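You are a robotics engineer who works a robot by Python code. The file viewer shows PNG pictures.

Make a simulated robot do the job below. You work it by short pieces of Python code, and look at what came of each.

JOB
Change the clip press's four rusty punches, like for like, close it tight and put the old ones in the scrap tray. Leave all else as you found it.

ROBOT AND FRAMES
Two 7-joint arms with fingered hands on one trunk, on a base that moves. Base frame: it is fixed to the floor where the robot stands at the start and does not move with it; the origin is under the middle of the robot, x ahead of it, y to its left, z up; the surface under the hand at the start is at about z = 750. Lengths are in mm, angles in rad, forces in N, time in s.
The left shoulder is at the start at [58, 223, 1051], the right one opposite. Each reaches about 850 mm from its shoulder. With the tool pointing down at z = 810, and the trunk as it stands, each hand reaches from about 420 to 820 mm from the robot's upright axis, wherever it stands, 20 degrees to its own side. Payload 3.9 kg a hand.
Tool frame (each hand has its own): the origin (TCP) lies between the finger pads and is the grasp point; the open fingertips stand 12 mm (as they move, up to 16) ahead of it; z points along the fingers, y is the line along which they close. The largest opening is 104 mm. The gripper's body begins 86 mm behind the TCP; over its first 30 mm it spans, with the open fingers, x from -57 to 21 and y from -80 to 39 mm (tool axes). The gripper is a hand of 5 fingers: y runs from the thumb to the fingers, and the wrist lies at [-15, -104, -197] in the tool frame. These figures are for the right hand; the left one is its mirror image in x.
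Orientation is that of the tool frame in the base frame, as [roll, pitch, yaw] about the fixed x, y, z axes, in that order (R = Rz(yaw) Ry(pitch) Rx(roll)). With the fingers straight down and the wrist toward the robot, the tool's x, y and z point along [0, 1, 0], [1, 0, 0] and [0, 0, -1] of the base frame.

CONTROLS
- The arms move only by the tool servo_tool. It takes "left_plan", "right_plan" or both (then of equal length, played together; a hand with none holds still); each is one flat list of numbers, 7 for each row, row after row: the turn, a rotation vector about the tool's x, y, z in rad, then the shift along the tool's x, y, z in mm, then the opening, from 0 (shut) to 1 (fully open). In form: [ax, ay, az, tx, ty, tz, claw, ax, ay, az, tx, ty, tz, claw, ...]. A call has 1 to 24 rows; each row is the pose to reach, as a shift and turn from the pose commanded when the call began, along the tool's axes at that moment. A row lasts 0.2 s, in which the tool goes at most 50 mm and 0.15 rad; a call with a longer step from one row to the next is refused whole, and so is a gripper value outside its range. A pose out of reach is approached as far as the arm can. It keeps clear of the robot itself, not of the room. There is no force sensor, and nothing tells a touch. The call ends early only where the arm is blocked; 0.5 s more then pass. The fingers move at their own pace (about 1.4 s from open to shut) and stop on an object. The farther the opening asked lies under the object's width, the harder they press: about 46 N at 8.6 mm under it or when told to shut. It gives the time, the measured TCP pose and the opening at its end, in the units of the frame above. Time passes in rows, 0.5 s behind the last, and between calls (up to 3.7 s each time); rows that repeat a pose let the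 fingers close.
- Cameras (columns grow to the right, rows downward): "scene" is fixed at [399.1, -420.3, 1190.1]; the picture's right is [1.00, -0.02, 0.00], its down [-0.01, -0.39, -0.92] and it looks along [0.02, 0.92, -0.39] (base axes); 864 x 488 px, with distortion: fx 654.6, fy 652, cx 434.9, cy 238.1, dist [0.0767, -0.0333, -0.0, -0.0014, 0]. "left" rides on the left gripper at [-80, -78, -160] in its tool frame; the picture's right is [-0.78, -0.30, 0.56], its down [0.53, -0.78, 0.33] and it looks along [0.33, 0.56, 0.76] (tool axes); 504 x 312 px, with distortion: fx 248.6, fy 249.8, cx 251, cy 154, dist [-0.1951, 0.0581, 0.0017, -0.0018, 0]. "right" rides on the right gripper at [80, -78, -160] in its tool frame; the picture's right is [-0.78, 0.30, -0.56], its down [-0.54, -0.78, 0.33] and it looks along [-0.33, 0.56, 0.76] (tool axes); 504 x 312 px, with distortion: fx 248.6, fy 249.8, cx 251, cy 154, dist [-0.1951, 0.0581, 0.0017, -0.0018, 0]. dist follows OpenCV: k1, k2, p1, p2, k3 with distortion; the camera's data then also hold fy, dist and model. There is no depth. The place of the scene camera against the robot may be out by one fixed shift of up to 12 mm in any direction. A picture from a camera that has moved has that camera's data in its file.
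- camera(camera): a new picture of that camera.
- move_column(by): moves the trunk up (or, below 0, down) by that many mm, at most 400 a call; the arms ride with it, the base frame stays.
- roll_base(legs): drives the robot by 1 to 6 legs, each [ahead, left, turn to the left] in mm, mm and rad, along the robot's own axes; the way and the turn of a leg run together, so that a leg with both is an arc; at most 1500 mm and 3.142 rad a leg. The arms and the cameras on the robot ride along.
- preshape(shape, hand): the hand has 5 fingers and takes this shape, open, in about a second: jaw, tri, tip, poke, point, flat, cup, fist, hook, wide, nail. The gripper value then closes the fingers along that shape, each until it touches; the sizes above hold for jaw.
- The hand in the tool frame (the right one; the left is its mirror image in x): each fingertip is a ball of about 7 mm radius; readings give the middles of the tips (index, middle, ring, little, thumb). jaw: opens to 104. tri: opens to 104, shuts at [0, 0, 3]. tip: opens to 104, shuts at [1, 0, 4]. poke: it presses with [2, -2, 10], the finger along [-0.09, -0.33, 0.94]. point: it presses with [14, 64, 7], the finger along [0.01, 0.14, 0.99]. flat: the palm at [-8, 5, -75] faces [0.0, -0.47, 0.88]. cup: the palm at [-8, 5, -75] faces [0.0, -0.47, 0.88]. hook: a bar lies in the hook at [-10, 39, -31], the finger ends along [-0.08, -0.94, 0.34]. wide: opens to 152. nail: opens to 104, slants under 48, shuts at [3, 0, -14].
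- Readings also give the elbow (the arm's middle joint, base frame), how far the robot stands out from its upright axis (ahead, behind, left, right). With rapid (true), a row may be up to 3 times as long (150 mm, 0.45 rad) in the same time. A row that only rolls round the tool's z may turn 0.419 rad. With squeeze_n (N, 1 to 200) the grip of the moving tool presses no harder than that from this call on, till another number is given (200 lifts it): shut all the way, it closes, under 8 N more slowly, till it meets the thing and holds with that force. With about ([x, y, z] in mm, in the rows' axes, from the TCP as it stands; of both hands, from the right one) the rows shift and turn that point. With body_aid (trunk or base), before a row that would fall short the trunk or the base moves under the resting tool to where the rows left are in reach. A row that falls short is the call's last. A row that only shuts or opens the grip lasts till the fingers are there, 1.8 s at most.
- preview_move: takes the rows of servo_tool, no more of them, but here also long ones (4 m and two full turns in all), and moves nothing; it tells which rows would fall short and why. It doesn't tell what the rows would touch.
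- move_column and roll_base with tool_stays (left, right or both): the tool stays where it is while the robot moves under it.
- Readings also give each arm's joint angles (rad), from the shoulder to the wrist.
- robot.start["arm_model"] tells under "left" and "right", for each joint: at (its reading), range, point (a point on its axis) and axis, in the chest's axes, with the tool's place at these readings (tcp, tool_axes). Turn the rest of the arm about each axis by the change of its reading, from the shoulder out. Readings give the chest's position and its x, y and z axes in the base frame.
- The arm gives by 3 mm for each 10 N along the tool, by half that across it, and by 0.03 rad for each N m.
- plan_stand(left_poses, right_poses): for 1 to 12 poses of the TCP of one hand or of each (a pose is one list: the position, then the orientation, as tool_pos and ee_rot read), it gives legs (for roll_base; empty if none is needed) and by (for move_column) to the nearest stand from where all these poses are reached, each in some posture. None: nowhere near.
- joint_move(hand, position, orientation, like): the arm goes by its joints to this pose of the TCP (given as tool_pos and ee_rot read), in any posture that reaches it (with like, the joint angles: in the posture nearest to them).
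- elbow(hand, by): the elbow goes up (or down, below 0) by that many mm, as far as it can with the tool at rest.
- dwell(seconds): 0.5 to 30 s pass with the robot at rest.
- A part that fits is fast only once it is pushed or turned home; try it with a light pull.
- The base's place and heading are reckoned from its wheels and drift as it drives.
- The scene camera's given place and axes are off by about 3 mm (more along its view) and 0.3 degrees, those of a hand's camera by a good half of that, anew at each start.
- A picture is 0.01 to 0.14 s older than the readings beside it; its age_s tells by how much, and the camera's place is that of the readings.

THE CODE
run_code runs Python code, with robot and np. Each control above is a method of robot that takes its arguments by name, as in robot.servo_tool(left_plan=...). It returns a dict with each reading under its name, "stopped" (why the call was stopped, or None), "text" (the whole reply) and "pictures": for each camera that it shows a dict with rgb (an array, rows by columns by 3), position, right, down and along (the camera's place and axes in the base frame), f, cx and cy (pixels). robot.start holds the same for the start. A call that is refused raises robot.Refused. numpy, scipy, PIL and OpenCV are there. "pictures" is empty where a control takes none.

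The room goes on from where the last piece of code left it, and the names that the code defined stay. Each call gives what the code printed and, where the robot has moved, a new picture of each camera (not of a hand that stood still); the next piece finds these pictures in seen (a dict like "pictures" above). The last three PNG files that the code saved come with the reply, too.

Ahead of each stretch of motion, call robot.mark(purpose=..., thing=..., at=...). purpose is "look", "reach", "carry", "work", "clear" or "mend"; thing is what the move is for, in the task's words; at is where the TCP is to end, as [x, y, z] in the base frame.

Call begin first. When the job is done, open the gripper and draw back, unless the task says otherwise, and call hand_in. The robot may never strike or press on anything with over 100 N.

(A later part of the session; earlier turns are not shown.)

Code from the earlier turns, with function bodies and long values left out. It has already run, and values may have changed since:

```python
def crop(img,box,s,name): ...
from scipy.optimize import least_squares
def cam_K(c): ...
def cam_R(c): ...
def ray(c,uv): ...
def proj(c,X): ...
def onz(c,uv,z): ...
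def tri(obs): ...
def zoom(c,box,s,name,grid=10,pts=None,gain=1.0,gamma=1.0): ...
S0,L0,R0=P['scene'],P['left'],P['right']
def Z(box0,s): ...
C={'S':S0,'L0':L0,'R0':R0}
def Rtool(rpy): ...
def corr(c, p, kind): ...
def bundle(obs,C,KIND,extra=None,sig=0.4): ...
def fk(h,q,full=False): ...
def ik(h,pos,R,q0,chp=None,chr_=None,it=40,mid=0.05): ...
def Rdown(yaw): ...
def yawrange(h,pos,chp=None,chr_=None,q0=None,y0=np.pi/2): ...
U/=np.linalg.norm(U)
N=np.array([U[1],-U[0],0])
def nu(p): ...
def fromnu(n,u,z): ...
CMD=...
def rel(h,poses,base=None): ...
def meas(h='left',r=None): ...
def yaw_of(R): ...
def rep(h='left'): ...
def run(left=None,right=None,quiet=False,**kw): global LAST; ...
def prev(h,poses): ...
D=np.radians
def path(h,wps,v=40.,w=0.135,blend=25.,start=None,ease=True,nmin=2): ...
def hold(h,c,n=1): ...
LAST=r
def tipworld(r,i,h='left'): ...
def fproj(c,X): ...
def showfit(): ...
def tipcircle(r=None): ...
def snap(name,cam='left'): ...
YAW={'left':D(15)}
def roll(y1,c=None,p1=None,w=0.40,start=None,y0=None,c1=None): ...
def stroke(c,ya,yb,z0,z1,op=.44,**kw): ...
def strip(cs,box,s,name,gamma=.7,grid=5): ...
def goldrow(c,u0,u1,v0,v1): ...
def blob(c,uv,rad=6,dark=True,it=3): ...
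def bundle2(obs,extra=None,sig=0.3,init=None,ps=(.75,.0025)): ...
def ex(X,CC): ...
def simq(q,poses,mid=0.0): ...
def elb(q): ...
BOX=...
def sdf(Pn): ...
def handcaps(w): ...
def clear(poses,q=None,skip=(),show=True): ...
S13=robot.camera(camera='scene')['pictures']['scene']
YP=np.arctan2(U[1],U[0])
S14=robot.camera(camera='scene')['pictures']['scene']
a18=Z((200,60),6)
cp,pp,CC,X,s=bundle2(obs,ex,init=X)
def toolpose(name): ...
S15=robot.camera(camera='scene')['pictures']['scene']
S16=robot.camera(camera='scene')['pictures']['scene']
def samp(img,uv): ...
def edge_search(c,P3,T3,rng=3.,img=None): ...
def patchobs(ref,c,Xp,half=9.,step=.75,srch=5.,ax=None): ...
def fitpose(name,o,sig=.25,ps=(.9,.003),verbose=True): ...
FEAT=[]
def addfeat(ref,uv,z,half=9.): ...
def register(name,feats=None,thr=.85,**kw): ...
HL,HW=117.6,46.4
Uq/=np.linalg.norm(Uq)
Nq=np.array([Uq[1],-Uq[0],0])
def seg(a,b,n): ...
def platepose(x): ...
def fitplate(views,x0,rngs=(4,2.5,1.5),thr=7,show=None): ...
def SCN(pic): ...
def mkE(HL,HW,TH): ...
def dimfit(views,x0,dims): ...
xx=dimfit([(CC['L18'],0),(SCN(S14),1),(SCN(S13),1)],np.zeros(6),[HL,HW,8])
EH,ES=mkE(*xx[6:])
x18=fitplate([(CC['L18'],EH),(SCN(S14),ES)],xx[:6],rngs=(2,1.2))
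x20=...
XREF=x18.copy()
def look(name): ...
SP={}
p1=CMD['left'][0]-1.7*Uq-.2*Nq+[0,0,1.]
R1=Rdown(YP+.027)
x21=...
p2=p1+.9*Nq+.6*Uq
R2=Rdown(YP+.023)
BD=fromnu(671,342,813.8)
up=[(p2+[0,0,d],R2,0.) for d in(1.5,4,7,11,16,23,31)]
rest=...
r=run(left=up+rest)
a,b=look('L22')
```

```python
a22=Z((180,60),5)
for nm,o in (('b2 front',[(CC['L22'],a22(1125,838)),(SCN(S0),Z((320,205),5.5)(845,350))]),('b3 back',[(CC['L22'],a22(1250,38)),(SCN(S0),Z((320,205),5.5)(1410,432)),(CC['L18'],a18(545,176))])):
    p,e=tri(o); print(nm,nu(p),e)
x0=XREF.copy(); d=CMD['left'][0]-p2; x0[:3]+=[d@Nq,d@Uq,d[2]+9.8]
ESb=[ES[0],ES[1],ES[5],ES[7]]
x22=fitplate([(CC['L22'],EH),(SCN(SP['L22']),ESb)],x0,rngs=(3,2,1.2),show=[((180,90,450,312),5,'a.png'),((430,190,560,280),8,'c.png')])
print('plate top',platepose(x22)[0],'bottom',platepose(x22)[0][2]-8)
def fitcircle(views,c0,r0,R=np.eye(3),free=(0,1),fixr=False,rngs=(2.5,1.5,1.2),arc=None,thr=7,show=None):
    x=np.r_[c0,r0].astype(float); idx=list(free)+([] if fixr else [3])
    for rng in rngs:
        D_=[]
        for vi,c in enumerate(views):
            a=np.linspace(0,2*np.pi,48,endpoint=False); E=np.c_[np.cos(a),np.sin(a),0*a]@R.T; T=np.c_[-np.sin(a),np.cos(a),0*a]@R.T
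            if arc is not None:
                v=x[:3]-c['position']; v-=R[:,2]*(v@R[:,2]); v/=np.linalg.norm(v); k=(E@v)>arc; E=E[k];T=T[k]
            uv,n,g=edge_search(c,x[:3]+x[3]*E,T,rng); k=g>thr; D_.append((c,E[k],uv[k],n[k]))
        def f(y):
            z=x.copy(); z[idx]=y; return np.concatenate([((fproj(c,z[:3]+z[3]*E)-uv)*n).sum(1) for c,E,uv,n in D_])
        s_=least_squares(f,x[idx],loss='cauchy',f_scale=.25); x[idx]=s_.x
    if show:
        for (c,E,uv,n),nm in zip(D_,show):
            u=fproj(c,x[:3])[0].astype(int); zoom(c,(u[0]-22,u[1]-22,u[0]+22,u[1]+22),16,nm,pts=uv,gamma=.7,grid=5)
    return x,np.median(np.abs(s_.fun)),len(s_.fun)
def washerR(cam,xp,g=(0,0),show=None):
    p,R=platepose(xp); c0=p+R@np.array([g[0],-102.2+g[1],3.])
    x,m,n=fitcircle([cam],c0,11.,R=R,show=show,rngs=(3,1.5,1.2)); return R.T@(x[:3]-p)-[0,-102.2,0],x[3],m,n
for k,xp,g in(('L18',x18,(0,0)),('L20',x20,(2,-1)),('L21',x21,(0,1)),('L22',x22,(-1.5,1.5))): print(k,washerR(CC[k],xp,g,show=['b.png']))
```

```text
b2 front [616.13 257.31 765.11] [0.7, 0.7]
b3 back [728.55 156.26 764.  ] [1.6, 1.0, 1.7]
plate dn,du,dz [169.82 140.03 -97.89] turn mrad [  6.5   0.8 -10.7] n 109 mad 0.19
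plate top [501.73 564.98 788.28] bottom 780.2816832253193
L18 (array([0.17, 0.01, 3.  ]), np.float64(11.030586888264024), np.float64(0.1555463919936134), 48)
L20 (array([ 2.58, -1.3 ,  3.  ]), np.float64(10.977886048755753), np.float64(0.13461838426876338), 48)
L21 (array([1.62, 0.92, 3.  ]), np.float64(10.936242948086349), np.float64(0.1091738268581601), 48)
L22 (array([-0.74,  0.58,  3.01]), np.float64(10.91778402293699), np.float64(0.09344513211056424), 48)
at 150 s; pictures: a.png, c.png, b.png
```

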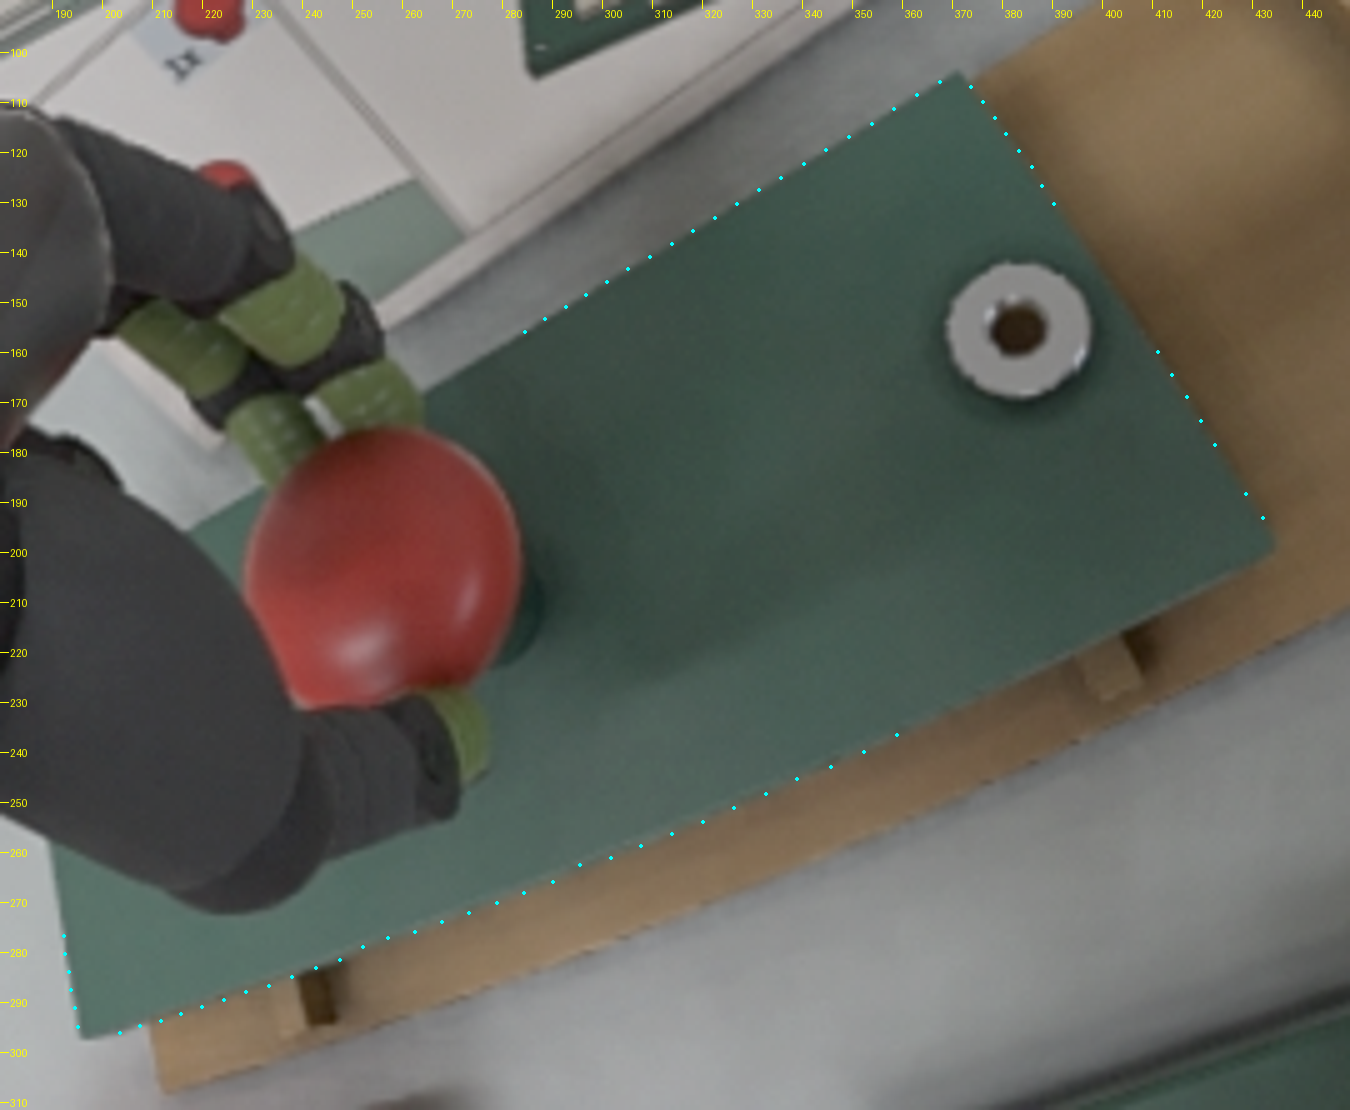

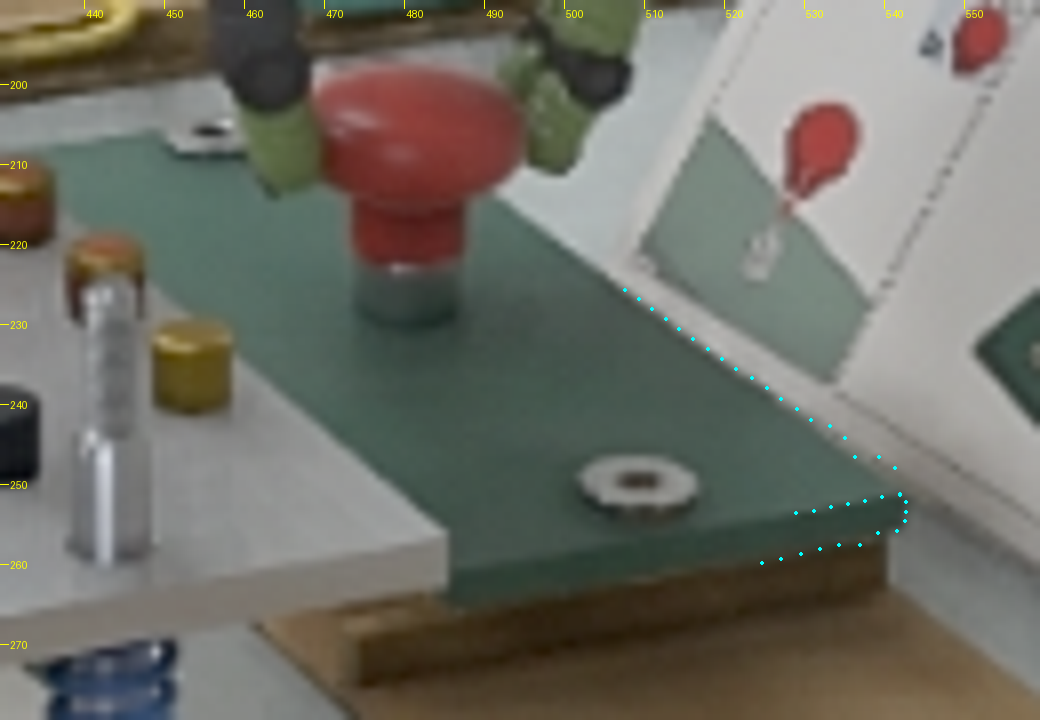

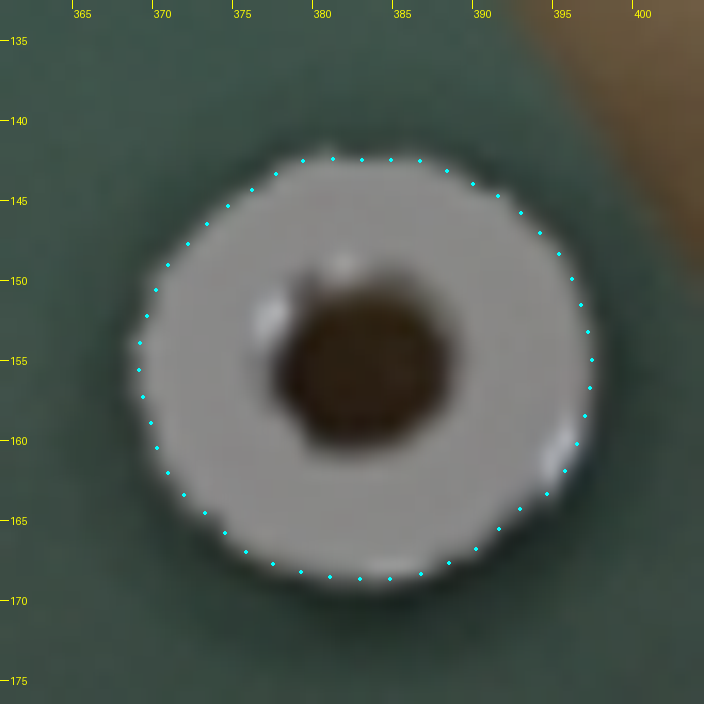

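```python
BD[2]=813.6
r=run(left=[(BD+[0,0,d],R2,0.) for d in(12,7.5,4,2,.8,0,0)])
snap('L23'); SP['L23']=robot.camera(camera='scene')['pictures']['scene']
robot.mark(purpose='clear',thing='top plate',at=(BD+[0,0,50]).round(1).tolist())
r=run(left=hold('left',.62))
snap('L24'); SP['L24']=robot.camera(camera='scene')['pictures']['scene']
for k in('L23','L24'):
    CC[k]=corr(C[k],cp['left'],0); xk=fitplate([(CC[k],EH),(SCN(SP[k]),ESb)],x22+[0,0,-16,0,0,0],rngs=(3,2,1.2)); print(washerR(CC[k],xk,(-.7,.6)))
x24=xk
strip([SP['L23'],SP['L24']],(440,195,550,280),7,'b.png')
sa=Z((340,165),9)
HEADS={'rbL':(324,437),'bL':(462,352),'gL':(723,345),'rgL':(829,424),'rgR':(928,508),'gR':(1025,604),'bR':(809,679),'rbR':(525,644)}
for k,uv in HEADS.items(): print(k,nu(onz(SCN(S0),sa(*uv),878.6)))
for uv in((640,948),(1312,823),(120,365),(680,288)): print('pp',nu(onz(SCN(S0),sa(*uv),867.6)))
```

```text
left t 151.4 pos [501.5 562.7 814.3] err [-0.78  1.52  0.7 ] roterr(mrad) [-4. -3.  3.] yaw 112.6 w 32.1 stop None
left t 153.1 pos [503.  563.2 814. ] err [0.72 2.02 0.4 ] roterr(mrad) [-5. -2.  3.] yaw 112.6 w 65.8 stop None
plate dn,du,dz [ 170.95  140.3  -112.15] turn mrad [-9.2 38.8 -8.7] n 106 mad 0.24
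(array([-1.91,  0.33,  2.95]), np.float64(10.966078828089271), np.float64(0.191589695305814), 48)
plate dn,du,dz [ 169.59  138.59 -111.98] turn mrad [-13.9  34.7 -15.3] n 93 mad 0.19
(array([-1.54,  0.29,  2.97]), np.float64(10.834618201012683), np.float64(0.13076343295802978), 48)
rbL [465.43 249.08 878.6 ]
bL [496.35 276.1  878.6 ]
gL [534.18 262.95 878.6 ]
rgL [535.79 224.2  878.6 ]
rgR [535.59 186.68 878.6 ]
gR [533.34 147.92 878.6 ]
bR [496.13 135.3  878.6 ]
rbR [465.59 161.96 878.6 ]
pp [453.91  88.07 867.6 ]
pp [547.58  88.46 867.6 ]
pp [454.61 321.13 867.6 ]
pp [549.04 320.25 867.6 ]
at 153 s; pictures: scene, left, b.png
```

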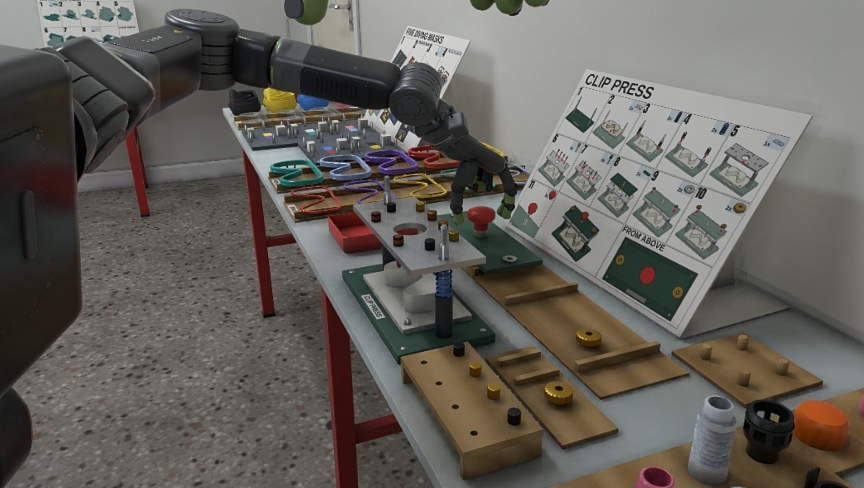

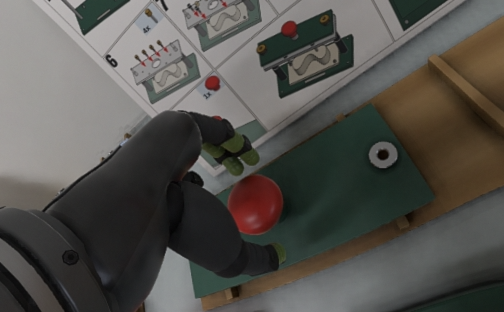

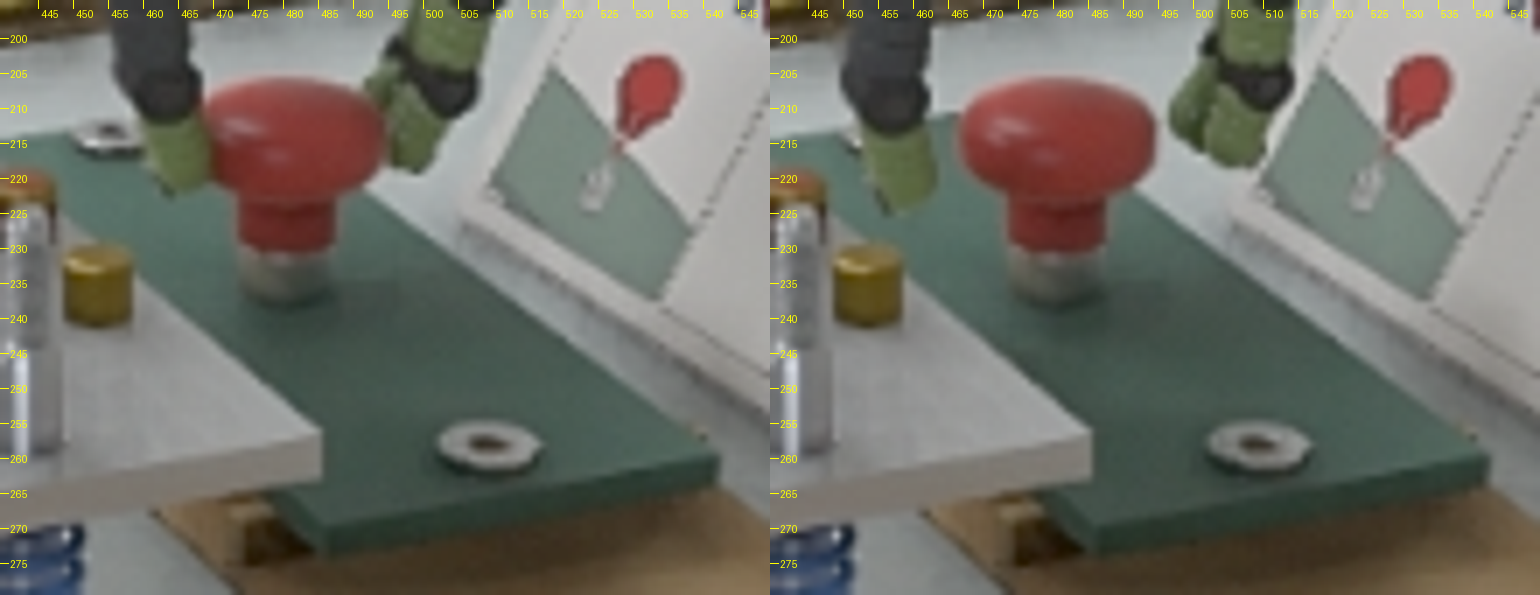

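```python
BOX['plates']=((454,88,859),(548,326,868)); BOX['studR']=((495,99,860),(507,111,908.5)); BOX['studL']=((496,303,860),(508,315,908.5))
BOX['knob']=((648,320,772),(694,366,824)); BOX['tplate']=((624,224,764),(718,462,774))
qn=np.array(LAST['left_joint angles'])
PH={'rgL':fromnu(535.8,226,879.6),'rgR':fromnu(535.8,188.5,879.6),'rbL':fromnu(465.5,251,879.6),'rbR':fromnu(465.5,163.7,879.6)}
TR=fromnu(522,465,800)
for yw in(50,65,80,100):
    Ry=Rdown(D(yw)); print('--- yaw',yw)
    st=(CMD['left'][0],CMD['left'][1],.6); ps=path('left',[(BD+[0,0,130],None,.4),(PH['rgL']+[0,0,70],Ry,.25),(PH['rgL'],Ry,.25)],start=st); q=clear(ps,qn,skip=('knob',))
    for k in('rbL','rbR'):
        ps=path('left',[(ps[-1][0]+[0,0,85],Ry,.25),(TR+[0,0,165],Ry,.25),(TR,Ry,.25)],start=ps[-1]); q=clear(ps,q,show=k=='rbL')
        ps=path('left',[(TR+[0,0,150],Ry,.25),(PH[k]+[0,0,70],Ry,.25),(PH[k],Ry,.25)],start=ps[-1]); q=clear(ps,q)
    for k in('new0','new3'):
        t=X[k]+[0,0,1]; p2_=path('left',[(ps[-1][0]+[0,0,85],Ry,.25),(t+[0,0,170],Ry,.25),(t,Ry,.25)],start=ps[-1]); clear(p2_,q,skip=('rack',))
```

```text
--- yaw 50
rows 15 q_end [-0.31  1.45  0.66  1.94  1.79 -1.18 -0.43] elbow [  58.  550. 1018.] max ik err 0.0 [(('index', 'plates'), 8, 14), (('thumb', 'plates'), 14, 14), (('index2', 'plates'), 28, 14), (('mid', 'plates'), 30, 14), (('thumb2', 'studL'), 33, 14)]
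rows 14 q_end [-0.19  1.08  0.88  1.35  1.62 -1.67 -1.18] elbow [ 20. 520. 915.] max ik err 0.0 [(('index', 'tray'), 13, 13), (('thumb', 'tray'), 19, 13), (('index', 'plates'), 26, 0), (('thumb', 'plates'), 32, 0), (('index2', 'tray'), 33, 13)]
rows 13 q_end [-0.23  1.1   0.84  2.14  1.66 -1.54 -0.39] elbow [ 17. 522. 920.] max ik err 0.0 [(('index', 'plates'), 8, 12), (('thumb', 'plates'), 14, 12), (('index2', 'plates'), 28, 12), (('mid', 'plates'), 28, 12), (('ring2', 'studL'), 31, 12)]
rows 15 q_end [-0.25  1.39  0.62  2.26  1.63 -1.19 -0.1 ] elbow [ 52. 548. 999.] max ik err 0.0 [(('index', 'plates'), 8, 14), (('thumb', 'plates'), 14, 14), (('mid', 'studR'), 15, 14), (('index2', 'studR'), 16, 14), (('index', 'studR'), 17, 14)]
rows 11 q_end [-0.75  2.16  0.55  2.18  1.16 -0.43  0.67] elbow [ 219.  490. 1152.] max ik err 0.0 [(('adapt', 'studR'), 3, 10), (('palm2', 'studR'), 7, 10), (('thumb2', 'plates'), 9, 9), (('thumb', 'plates'), 15, 9), (('mid', 'studR'), 21, 0)]
rows 14 q_end [-0.96  2.54  0.81  2.02  1.04 -0.5   1.05] elbow [ 313.  398. 1158.] max ik err 5.5 [(('mid', 'studR'), 21, 0), (('index2', 'studR'), 21, 0), (('index', 'studR'), 22, 0), (('index', 'plates'), 27, 0), (('thumb', 'plates'), 34, 0)]
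--- yaw 65
rows 13 q_end [-0.29  1.38  0.68  2.04  1.56 -1.19 -0.07] elbow [  50.  548. 1000.] max ik err 0.0 [(('index', 'plates'), 8, 12), (('thumb', 'plates'), 14, 12), (('index2', 'plates'), 28, 12), (('mid', 'plates'), 32, 12), (('thumb2', 'studL'), 39, 12)]
rows 14 q_end [-0.19  0.98  0.97  1.49  1.47 -1.61 -0.92] elbow [  8. 505. 889.] max ik err 0.0 [(('index', 'tray'), 13, 13), (('thumb', 'tray'), 19, 13), (('index', 'plates'), 26, 0), (('thumb', 'plates'), 32, 0), (('index2', 'tray'), 33, 13)]
rows 13 q_end [-0.23  1.05  0.87  2.25  1.49 -1.54 -0.11] elbow [ 11. 515. 906.] max ik err 0.0 [(('index', 'plates'), 8, 12), (('thumb', 'plates'), 16, 12), (('ring2', 'studL'), 25, 12), (('index2', 'plates'), 28, 12), (('mid', 'plates'), 28, 12)]
rows 15 q_end [-0.23  1.36  0.62  2.36  1.42 -1.23  0.25] elbow [ 50. 546. 990.] max ik err 0.0 [(('index', 'plates'), 8, 14), (('index2', 'studR'), 12, 14), (('index', 'studR'), 13, 14), (('thumb', 'plates'), 16, 14), (('mid', 'studR'), 22, 14)]
rows 11 q_end [-0.8   2.16  0.62  2.26  0.86 -0.63  1.18] elbow [ 224.  489. 1145.] max ik err 0.0 [(('palm2', 'studR'), 6, 10), (('adapt', 'studR'), 12, 10), (('ring2', 'plates'), 15, 9), (('thumb2', 'plates'), 15, 9), (('index2', 'studR'), 18, 0)]
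rows 14 q_end [-1.02  2.54  0.9   2.07  0.9  -0.76  1.39] elbow [ 320.  397. 1143.] max ik err 5.3 [(('index2', 'studR'), 18, 0), (('index', 'studR'), 19, 0), (('mid', 'studR'), 27, 0), (('index', 'plates'), 27, 0), (('thumb', 'plates'), 35, 0)]
--- yaw 80
rows 11 q_end [-0.29  1.37  0.68  2.14  1.35 -1.23  0.29] elbow [ 47. 547. 995.] max ik err 0.0 [(('index', 'plates'), 8, 10), (('thumb', 'plates'), 14, 10), (('index2', 'plates'), 30, 10), (('mid', 'plates'), 34, 10), (('thumb2', 'plates'), 42, 10)]
rows 14 q_end [-0.19  0.9   1.02  1.62  1.31 -1.56 -0.66] elbow [ -1. 490. 868.] max ik err 0.0 [(('index', 'tray'), 13, 13), (('thumb', 'tray'), 19, 13), (('index', 'plates'), 27, 0), (('thumb', 'plates'), 32, 0), (('index2', 'tray'), 33, 13)]
rows 13 q_end [-0.22  1.02  0.87  2.34  1.32 -1.57  0.18] elbow [  9. 511. 900.] max ik err 0.0 [(('index', 'plates'), 8, 12), (('thumb', 'plates'), 18, 12), (('ring', 'studL'), 19, 12), (('ring2', 'studL'), 22, 12), (('index2', 'plates'), 28, 12)]
rows 15 q_end [-0.21  1.39  0.58  2.44  1.24 -1.29  0.62] elbow [  55.  548. 1000.] max ik err 0.0 [(('index', 'plates'), 8, 14), (('index2', 'studR'), 15, 14), (('index', 'studR'), 16, 14), (('thumb', 'plates'), 18, 14), (('index', 'pillR'), 28, 14)]
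rows 11 q_end [-0.81  2.24  0.63  2.31  0.75 -0.83  1.57] elbow [ 242.  473. 1155.] max ik err 0.0 [(('palm2', 'studR'), 8, 10), (('ring2', 'plates'), 8, 9), (('palm2', 'plates'), 15, 10), (('ring2', 'pillR'), 15, 10), (('ring', 'plates'), 16, 9)]
rows 14 q_end [-1.12  2.54  1.05  2.09  0.87 -1.05  1.6 ] elbow [ 328.  396. 1118.] max ik err 16.2 [(('index', 'studR'), 20, 0), (('index2', 'studR'), 21, 0), (('index', 'plates'), 27, 0), (('mid', 'studR'), 35, 0), (('thumb', 'plates'), 36, 0)]
--- yaw 100
rows 11 q_end [-0.3   1.43  0.65  2.24  1.13 -1.31  0.78] elbow [  56.  550. 1014.] max ik err 0.0 [(('index', 'plates'), 11, 10), (('thumb', 'plates'), 14, 10), (('index2', 'plates'), 33, 10), (('mid', 'plates'), 35, 10), (('thumb2', 'plates'), 42, 10)]
rows 14 q_end [-0.2   0.82  1.03  1.78  1.09 -1.5  -0.29] elbow [ -9. 475. 850.] max ik err 0.0 [(('index', 'tray'), 13, 13), (('thumb', 'tray'), 19, 13), (('index', 'plates'), 28, 0), (('thumb', 'plates'), 32, 0), (('index2', 'tray'), 33, 13)]
rows 13 q_end [-0.21  1.06  0.81  2.45  1.11 -1.65  0.6 ] elbow [ 15. 517. 909.] max ik err 0.0 [(('index', 'plates'), 8, 12), (('ring', 'studL'), 11, 12), (('thumb', 'plates'), 20, 12), (('ring2', 'studL'), 26, 12), (('index2', 'plates'), 28, 12)]
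rows 15 q_end [-0.19  1.58  0.48  2.48  1.09 -1.36  1.17] elbow [  78.  551. 1054.] max ik err 14.3 [(('index', 'plates'), 8, 14), (('thumb', 'plates'), 20, 14), (('index2', 'studR'), 25, 14), (('index', 'studR'), 26, 14), (('index2', 'plates'), 28, 14)]
rows 11 q_end [-0.81  2.41  0.62  2.33  0.8  -1.05  2.01] elbow [ 275.  432. 1179.] max ik err 9.3 [(('ring2', 'plates'), 3, 9), (('ring', 'plates'), 5, 9), (('palm2', 'plates'), 6, 10), (('ring2', 'pillR'), 10, 10), (('palm2', 'studR'), 10, 10)]
rows 14 q_end [-1.12  2.54  1.11  2.07  0.93 -1.32  1.92] elbow [ 328.  395. 1119.] max ik err 63.4 [(('index', 'plates'), 27, 0), (('index', 'studR'), 28, 0), (('index2', 'studR'), 29, 0), (('thumb', 'plates'), 37, 0), (('mid', 'studR'), 46, 0)]
at 153 s; pictures: none, as the robot has not moved
```

```python
Y80=Rdown(D(80))
robot.mark(purpose='reach',thing='left rusty gold punch',at=PH['rgL'].round(1).tolist())
ps=path('left',[(BD+[0,0,45],None,.62),(BD+[-25,-28,135],Rdown(D(103)),.45),(PH['rgL']+[0,0,62],Y80,.27),(PH['rgL']+[0,0,22],Y80,.27)],blend=40)
clear(ps); r=run(left=ps); YAW['left']=D(80); print(r['left_fingertips'],r['left_joint angles'])
a,b=look('L25'); zoom(C['L25'],(200,90,440,312),6,'a.png')
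zoom(SP['L25'],(340,150,500,290),9,'c.png',gamma=0.7)
```

```text
rows 10 q_end [-0.27  1.4   0.72  2.13  1.4  -1.27  0.29] elbow [  52.  548. 1005.] max ik err 0.0 [(('index', 'knob'), 16, 0), (('thumb', 'knob'), 20, 0), (('index', 'plates'), 30, 9), (('mid', 'knob'), 32, 0), (('index2', 'knob'), 33, 0)]
left t 156.1 pos [418.4 405.5 901.4] err [ 0.32  1.31 -0.2 ] roterr(mrad) [ 1. -4. -2.] yaw 79.9 w 27.9 stop None
[[-8.9, 21.1, 4.0], [9.0, 20.6, 5.2], [25.3, -7.2, -55.0], [35.8, -8.5, -62.1], [0.6, -22.4, 3.9]] [-0.382, 1.41, 0.827, 2.14, 1.412, -1.25, 0.295]
L25 n 9 median px 0.12 max 0.45 tool [418.84 405.12 900.84]
at 156 s; pictures: scene, left, a.png, c.png
```

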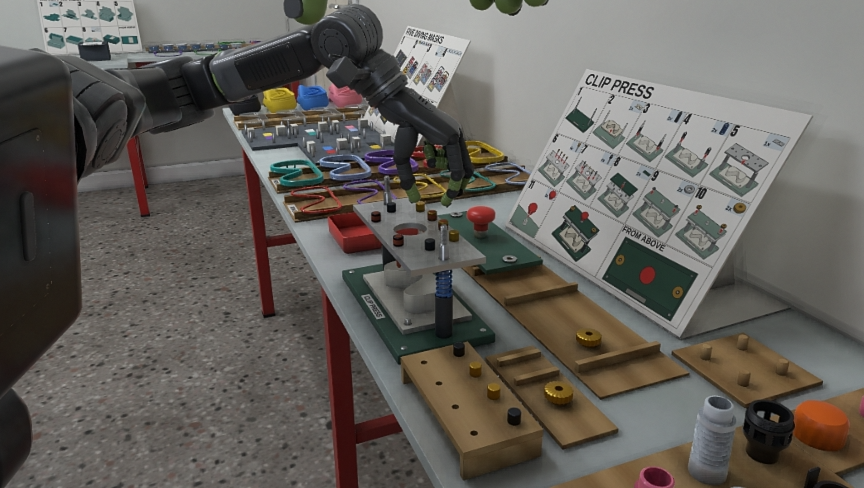

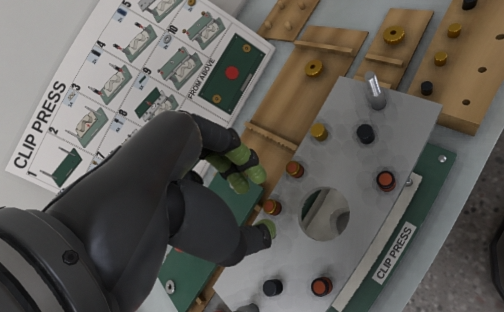

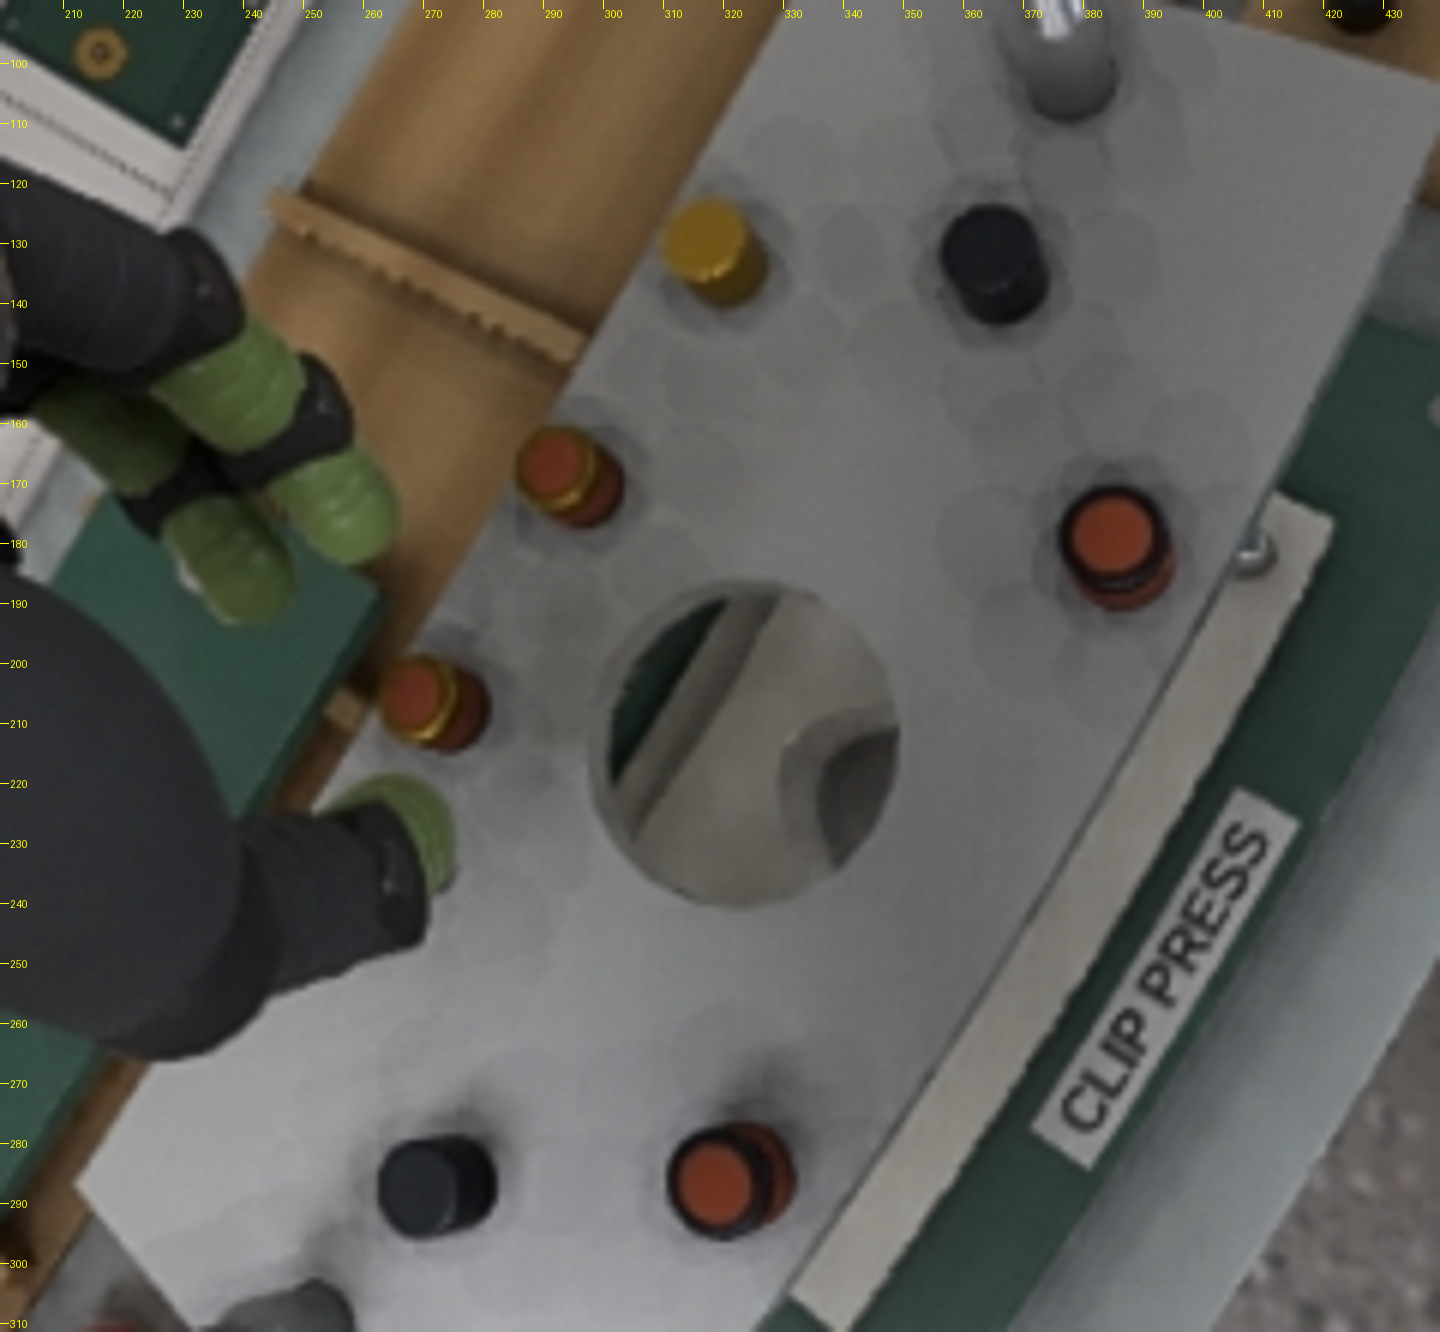

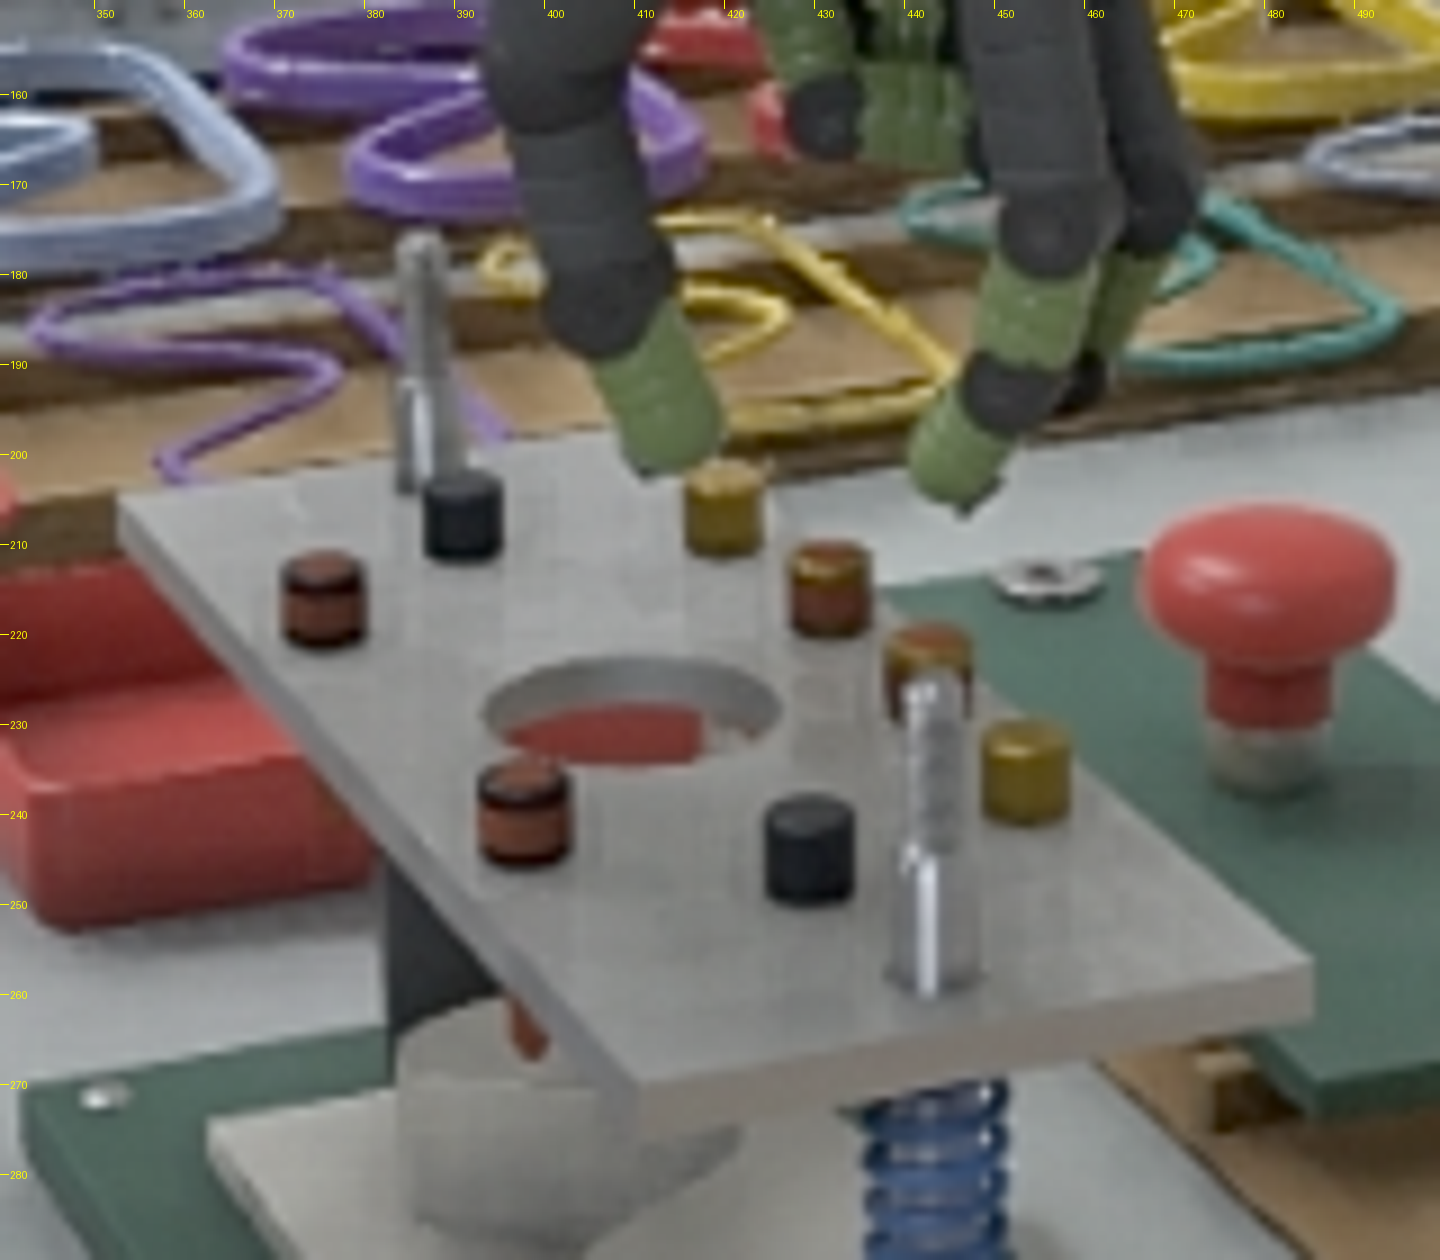

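```python
def cylsil(c,top,d,r,L,parts='tbs',na=12,ns=5):
    """silhouette points and tangents of a cylinder; d points from top to bottom"""
    v=top-c['position']; v=v-d*(v@d); v/=np.linalg.norm(v); w=np.cross(d,v); P_=[];T_=[]
    a=np.linspace(-1.35,1.35,na)
    if 't' in parts: P_.append(top+r*(np.cos(a)[:,None]*v+np.sin(a)[:,None]*w));T_.append(-np.sin(a)[:,None]*v+np.cos(a)[:,None]*w)
    if 'b' in parts: P_.append(top+d*L+r*(-np.cos(a)[:,None]*v+np.sin(a)[:,None]*w));T_.append(np.sin(a)[:,None]*v+np.cos(a)[:,None]*w)
    if 's' in parts:
        for sg in(-1,1): P_.append(top+sg*r*w+np.linspace(.15,.85,ns)[:,None]*L*d);T_.append(np.tile(d,(ns,1)))
    return np.vstack(P_),np.vstack(T_)
DN=np.array([0,0,-1.])
def fithead(views,x0,free=(0,1,2,3,4),rngs=(2,1.2,1.),thr=8):
    x=np.array(x0,float); idx=list(free); pts=[]
    for rng in rngs:
        D_=[]
        for c in views:
            P_,T_=cylsil(c,x[:3],DN,x[3],x[4]); uv,n,g=edge_search(c,P_,T_,rng); k=g>thr; D_.append((c,k,uv[k],n[k]))
        def f(y):
            z=x.copy(); z[idx]=y; return np.concatenate([((fproj(c,cylsil(c,z[:3],DN,z[3],z[4])[0][k])-uv)*n).sum(1) for c,k,uv,n in D_])
        s_=least_squares(f,x[idx],loss='cauchy',f_scale=.25); x[idx]=s_.x
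    return x,np.median(np.abs(s_.fun)),[d_[2] for d_ in D_]
a25=Z((200,90),6)
HL25={'rgL':(420,700),'rgR':(556,467),'gR':(707,240),'bR':(990,248),'rbR':(1113,537),'rbL':(716,1184),'bL':(420,1189)}
allp=[[],[]]; HD={}
for k,uv in HL25.items():
    p,e=tri([(CC['L25'],a25(*uv)),(SCN(S0),sa(*HEADS[k]))])
    x,m,pts=fithead([CC['L25'],SCN(SP['L25'])],np.r_[p,6,10.5]); HD[k]=x
    print(k,nu(p),e,'fit',nu(x[:3]),x[3:],'%.2f'%m); allp[0]+=list(pts[0]);allp[1]+=list(pts[1])
zoom(C['L25'],(250,110,410,305),7,'a.png',pts=allp[0]); zoom(SP['L25'],(360,190,470,260),12,'c.png',pts=allp[1])
```

```text
rgL [536.58 225.98 877.91] [0.1, 0.1] fit [536.98 226.01 878.32] [ 6.33 10.88] 0.13
rgR [536.43 187.92 878.22] [0.3, 0.3] fit [536.46 187.92 878.57] [ 6.37 10.09] 0.17
gR [534.04 149.3  878.01] [0.1, 0.1] fit [534.28 149.41 878.17] [ 6.21 10.8 ] 0.14
bR [496.45 135.85 878.38] [0.1, 0.1] fit [496.7  135.97 878.48] [ 6.21 11.22] 0.11
rbR [465.92 162.93 878.17] [0.0, 0.0] fit [465.82 163.01 878.14] [ 6.42 10.72] 0.10
rbL [466.58 252.27 877.36] [0.2, 0.2] fit [466.33 251.84 878.2 ] [ 6.48 10.75] 0.10
bL [497.36 278.4  877.77] [0.2, 0.2] fit [497.6  278.54 878.17] [ 6.3  10.84] 0.11
at 156 s; pictures: a.png, c.png
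```

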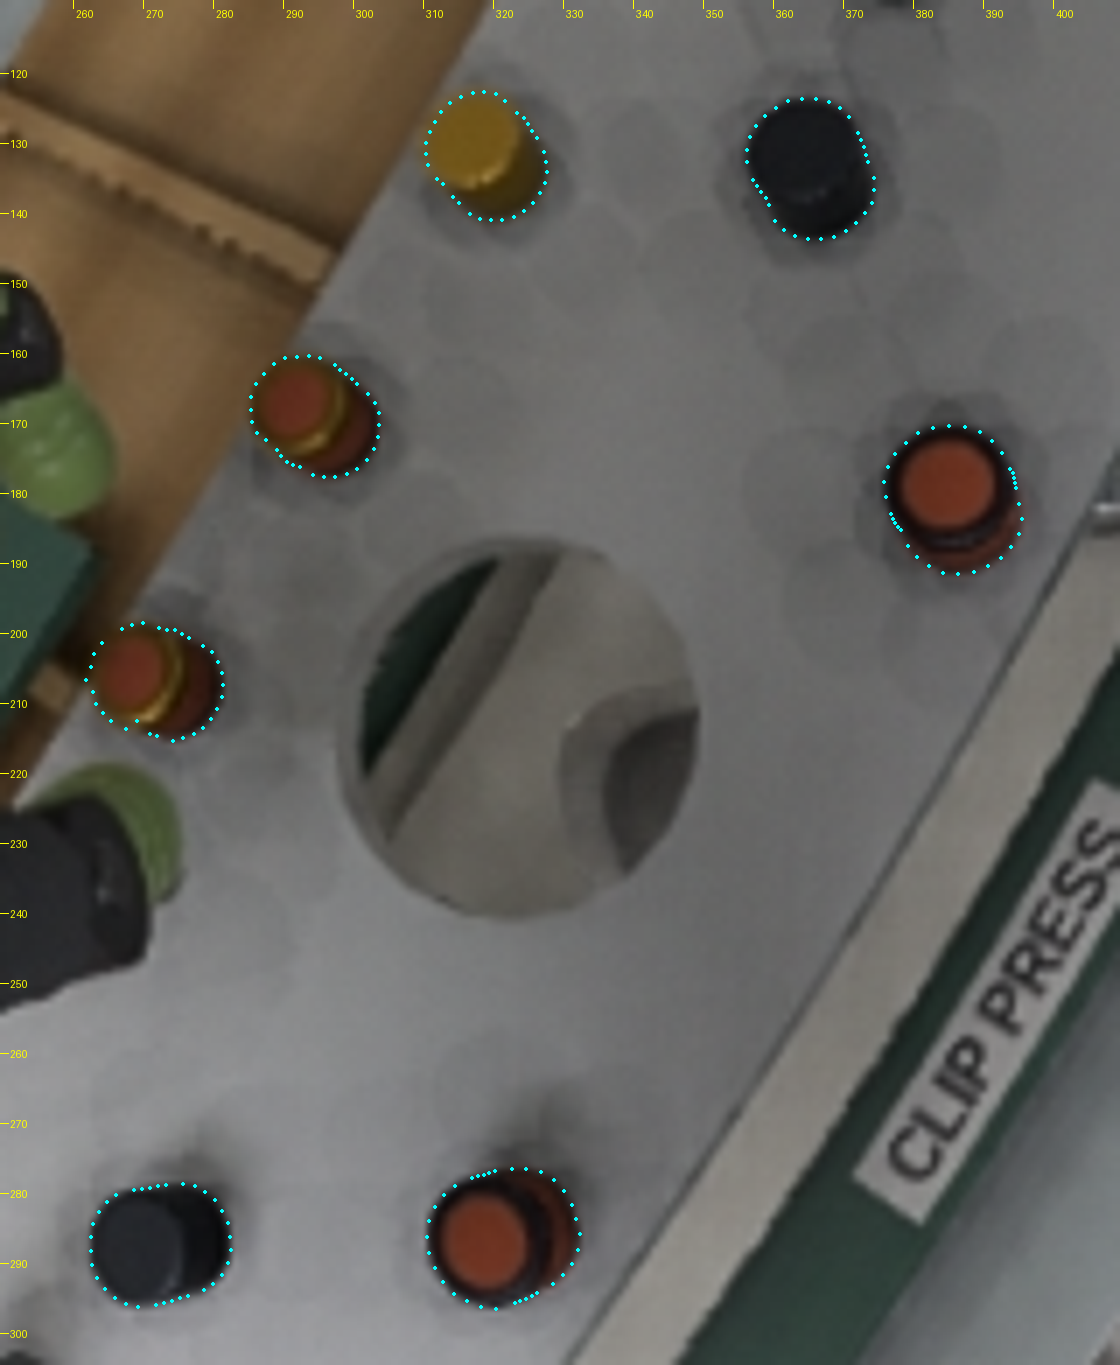

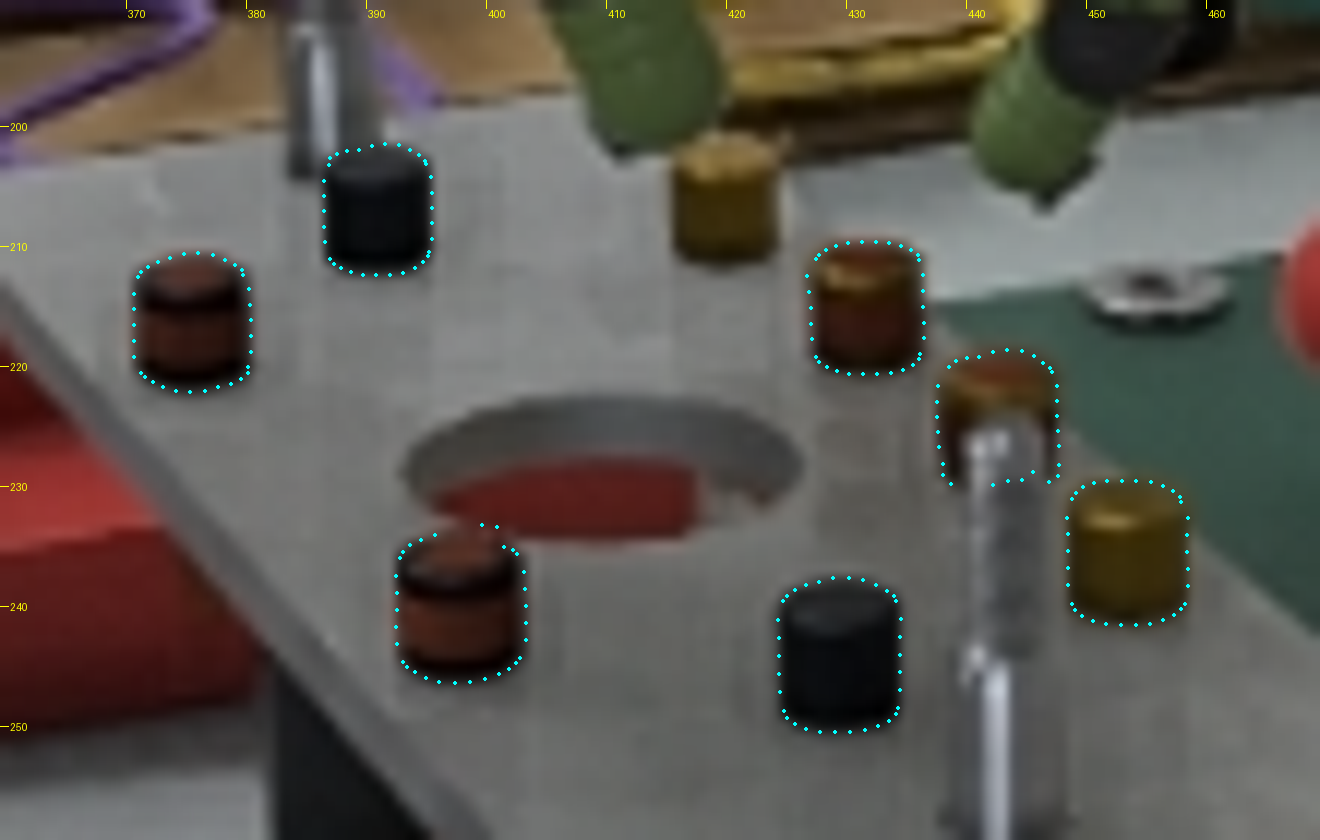

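```python
addfeat('L25',a25(1100,1110),764.5,12); addfeat('L25',a25(1240,850),764.5,12); addfeat('L25',a25(565,350),764,9); addfeat('L25',a25(280,205),764,9)
for uv in((100,53),(185,148)):
    o,d=ray(CC['L25'],a25(*uv)); pn=N*263-np.array([0,0,126.]); pn/=np.linalg.norm(pn); p=o+d*((fromnu(779,0,750)-o)@pn)/(d@pn)
    FEAT.append(('L25',p,11.,(np.cross(U,pn),U)))
for k in('bR','bL','gR'): FEAT.append(('L25',HD[k][:3]-[0,0,5.4],10.,None))
FEAT=FEAT[:-3]
def offs(name): return toolpose(name)[0]-READ_CMD[name]
READ_CMD={'L25':CMD['left'][0].copy()}
def look(name):
    snap(name); READ_CMD[name]=CMD['left'][0].copy(); register(name); SP[name]=robot.camera(camera='scene')['pictures']['scene']
    print('  offset from command',offs(name)); return CC[name],SCN(SP[name])
GP=np.array([.2,1.0,1.2])   # head top in the tool frame when gripped
tgt=HD['rgL'][:3]-Y80@GP-offs('L25'); print(tgt)
p0=CMD['left'][0]
ps=[(tgt+[0,0,d],Y80,c) for d,c in((15,.26),(7,.25),(2,.24),(0,.24))]+[(tgt,Y80,0.)]
r=run(left=ps,squeeze_n=10); print(r['left_fingertips'])
a,b=look('L26')
robot.mark(purpose='carry',thing='left rusty gold punch to the scrap tray',at=fromnu(545,480,797).round(1).tolist())
r=run(left=[(tgt+[0,0,d],Y80,0.) for d in(3,9,18,28,38,44)]); print(r['left_fingertips'])
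a,b=look('L27')
strip([C['L26'],C['L27']],(225,170,305,240),9,'a.png',gamma=.7)
strip([SP['L26'],SP['L27']],(400,160,460,235),12,'c.png')
```

```text
[417.38 403.68 880.27]
left t 158.8 pos [417.4 404.9 879.4] err [ 0.02  1.22 -0.87] roterr(mrad) [ 1. -4. -2.] yaw 79.9 w 9.5 stop None
[[-8.8, 11.1, 3.0], [8.2, 8.5, 4.2], [25.3, -7.5, -57.9], [36.2, -7.7, -64.5], [-0.9, -10.1, 1.9]]
L26 n 14 median px 0.16 max 0.64 tool [417.97 405.86 879.76]
  offset from command [ 0.58  2.18 -0.51]
left t 160.3 pos [417.4 406.7 923.7] err [ 0.02  3.02 -0.57] roterr(mrad) [ 1. -4. -2.] yaw 79.9 w 6.7 stop None
[[-7.6, 10.0, 3.8], [9.0, 9.7, 4.1], [25.0, -4.7, -64.6], [36.8, -5.9, -71.4], [-0.2, -10.4, 3.4]]
L27 n 16 median px 0.16 max 0.61 tool [417.55 405.95 921.9 ]
  offset from command [ 0.17  2.27 -2.37]
at 160 s; pictures: scene, left, a.png, c.png
```

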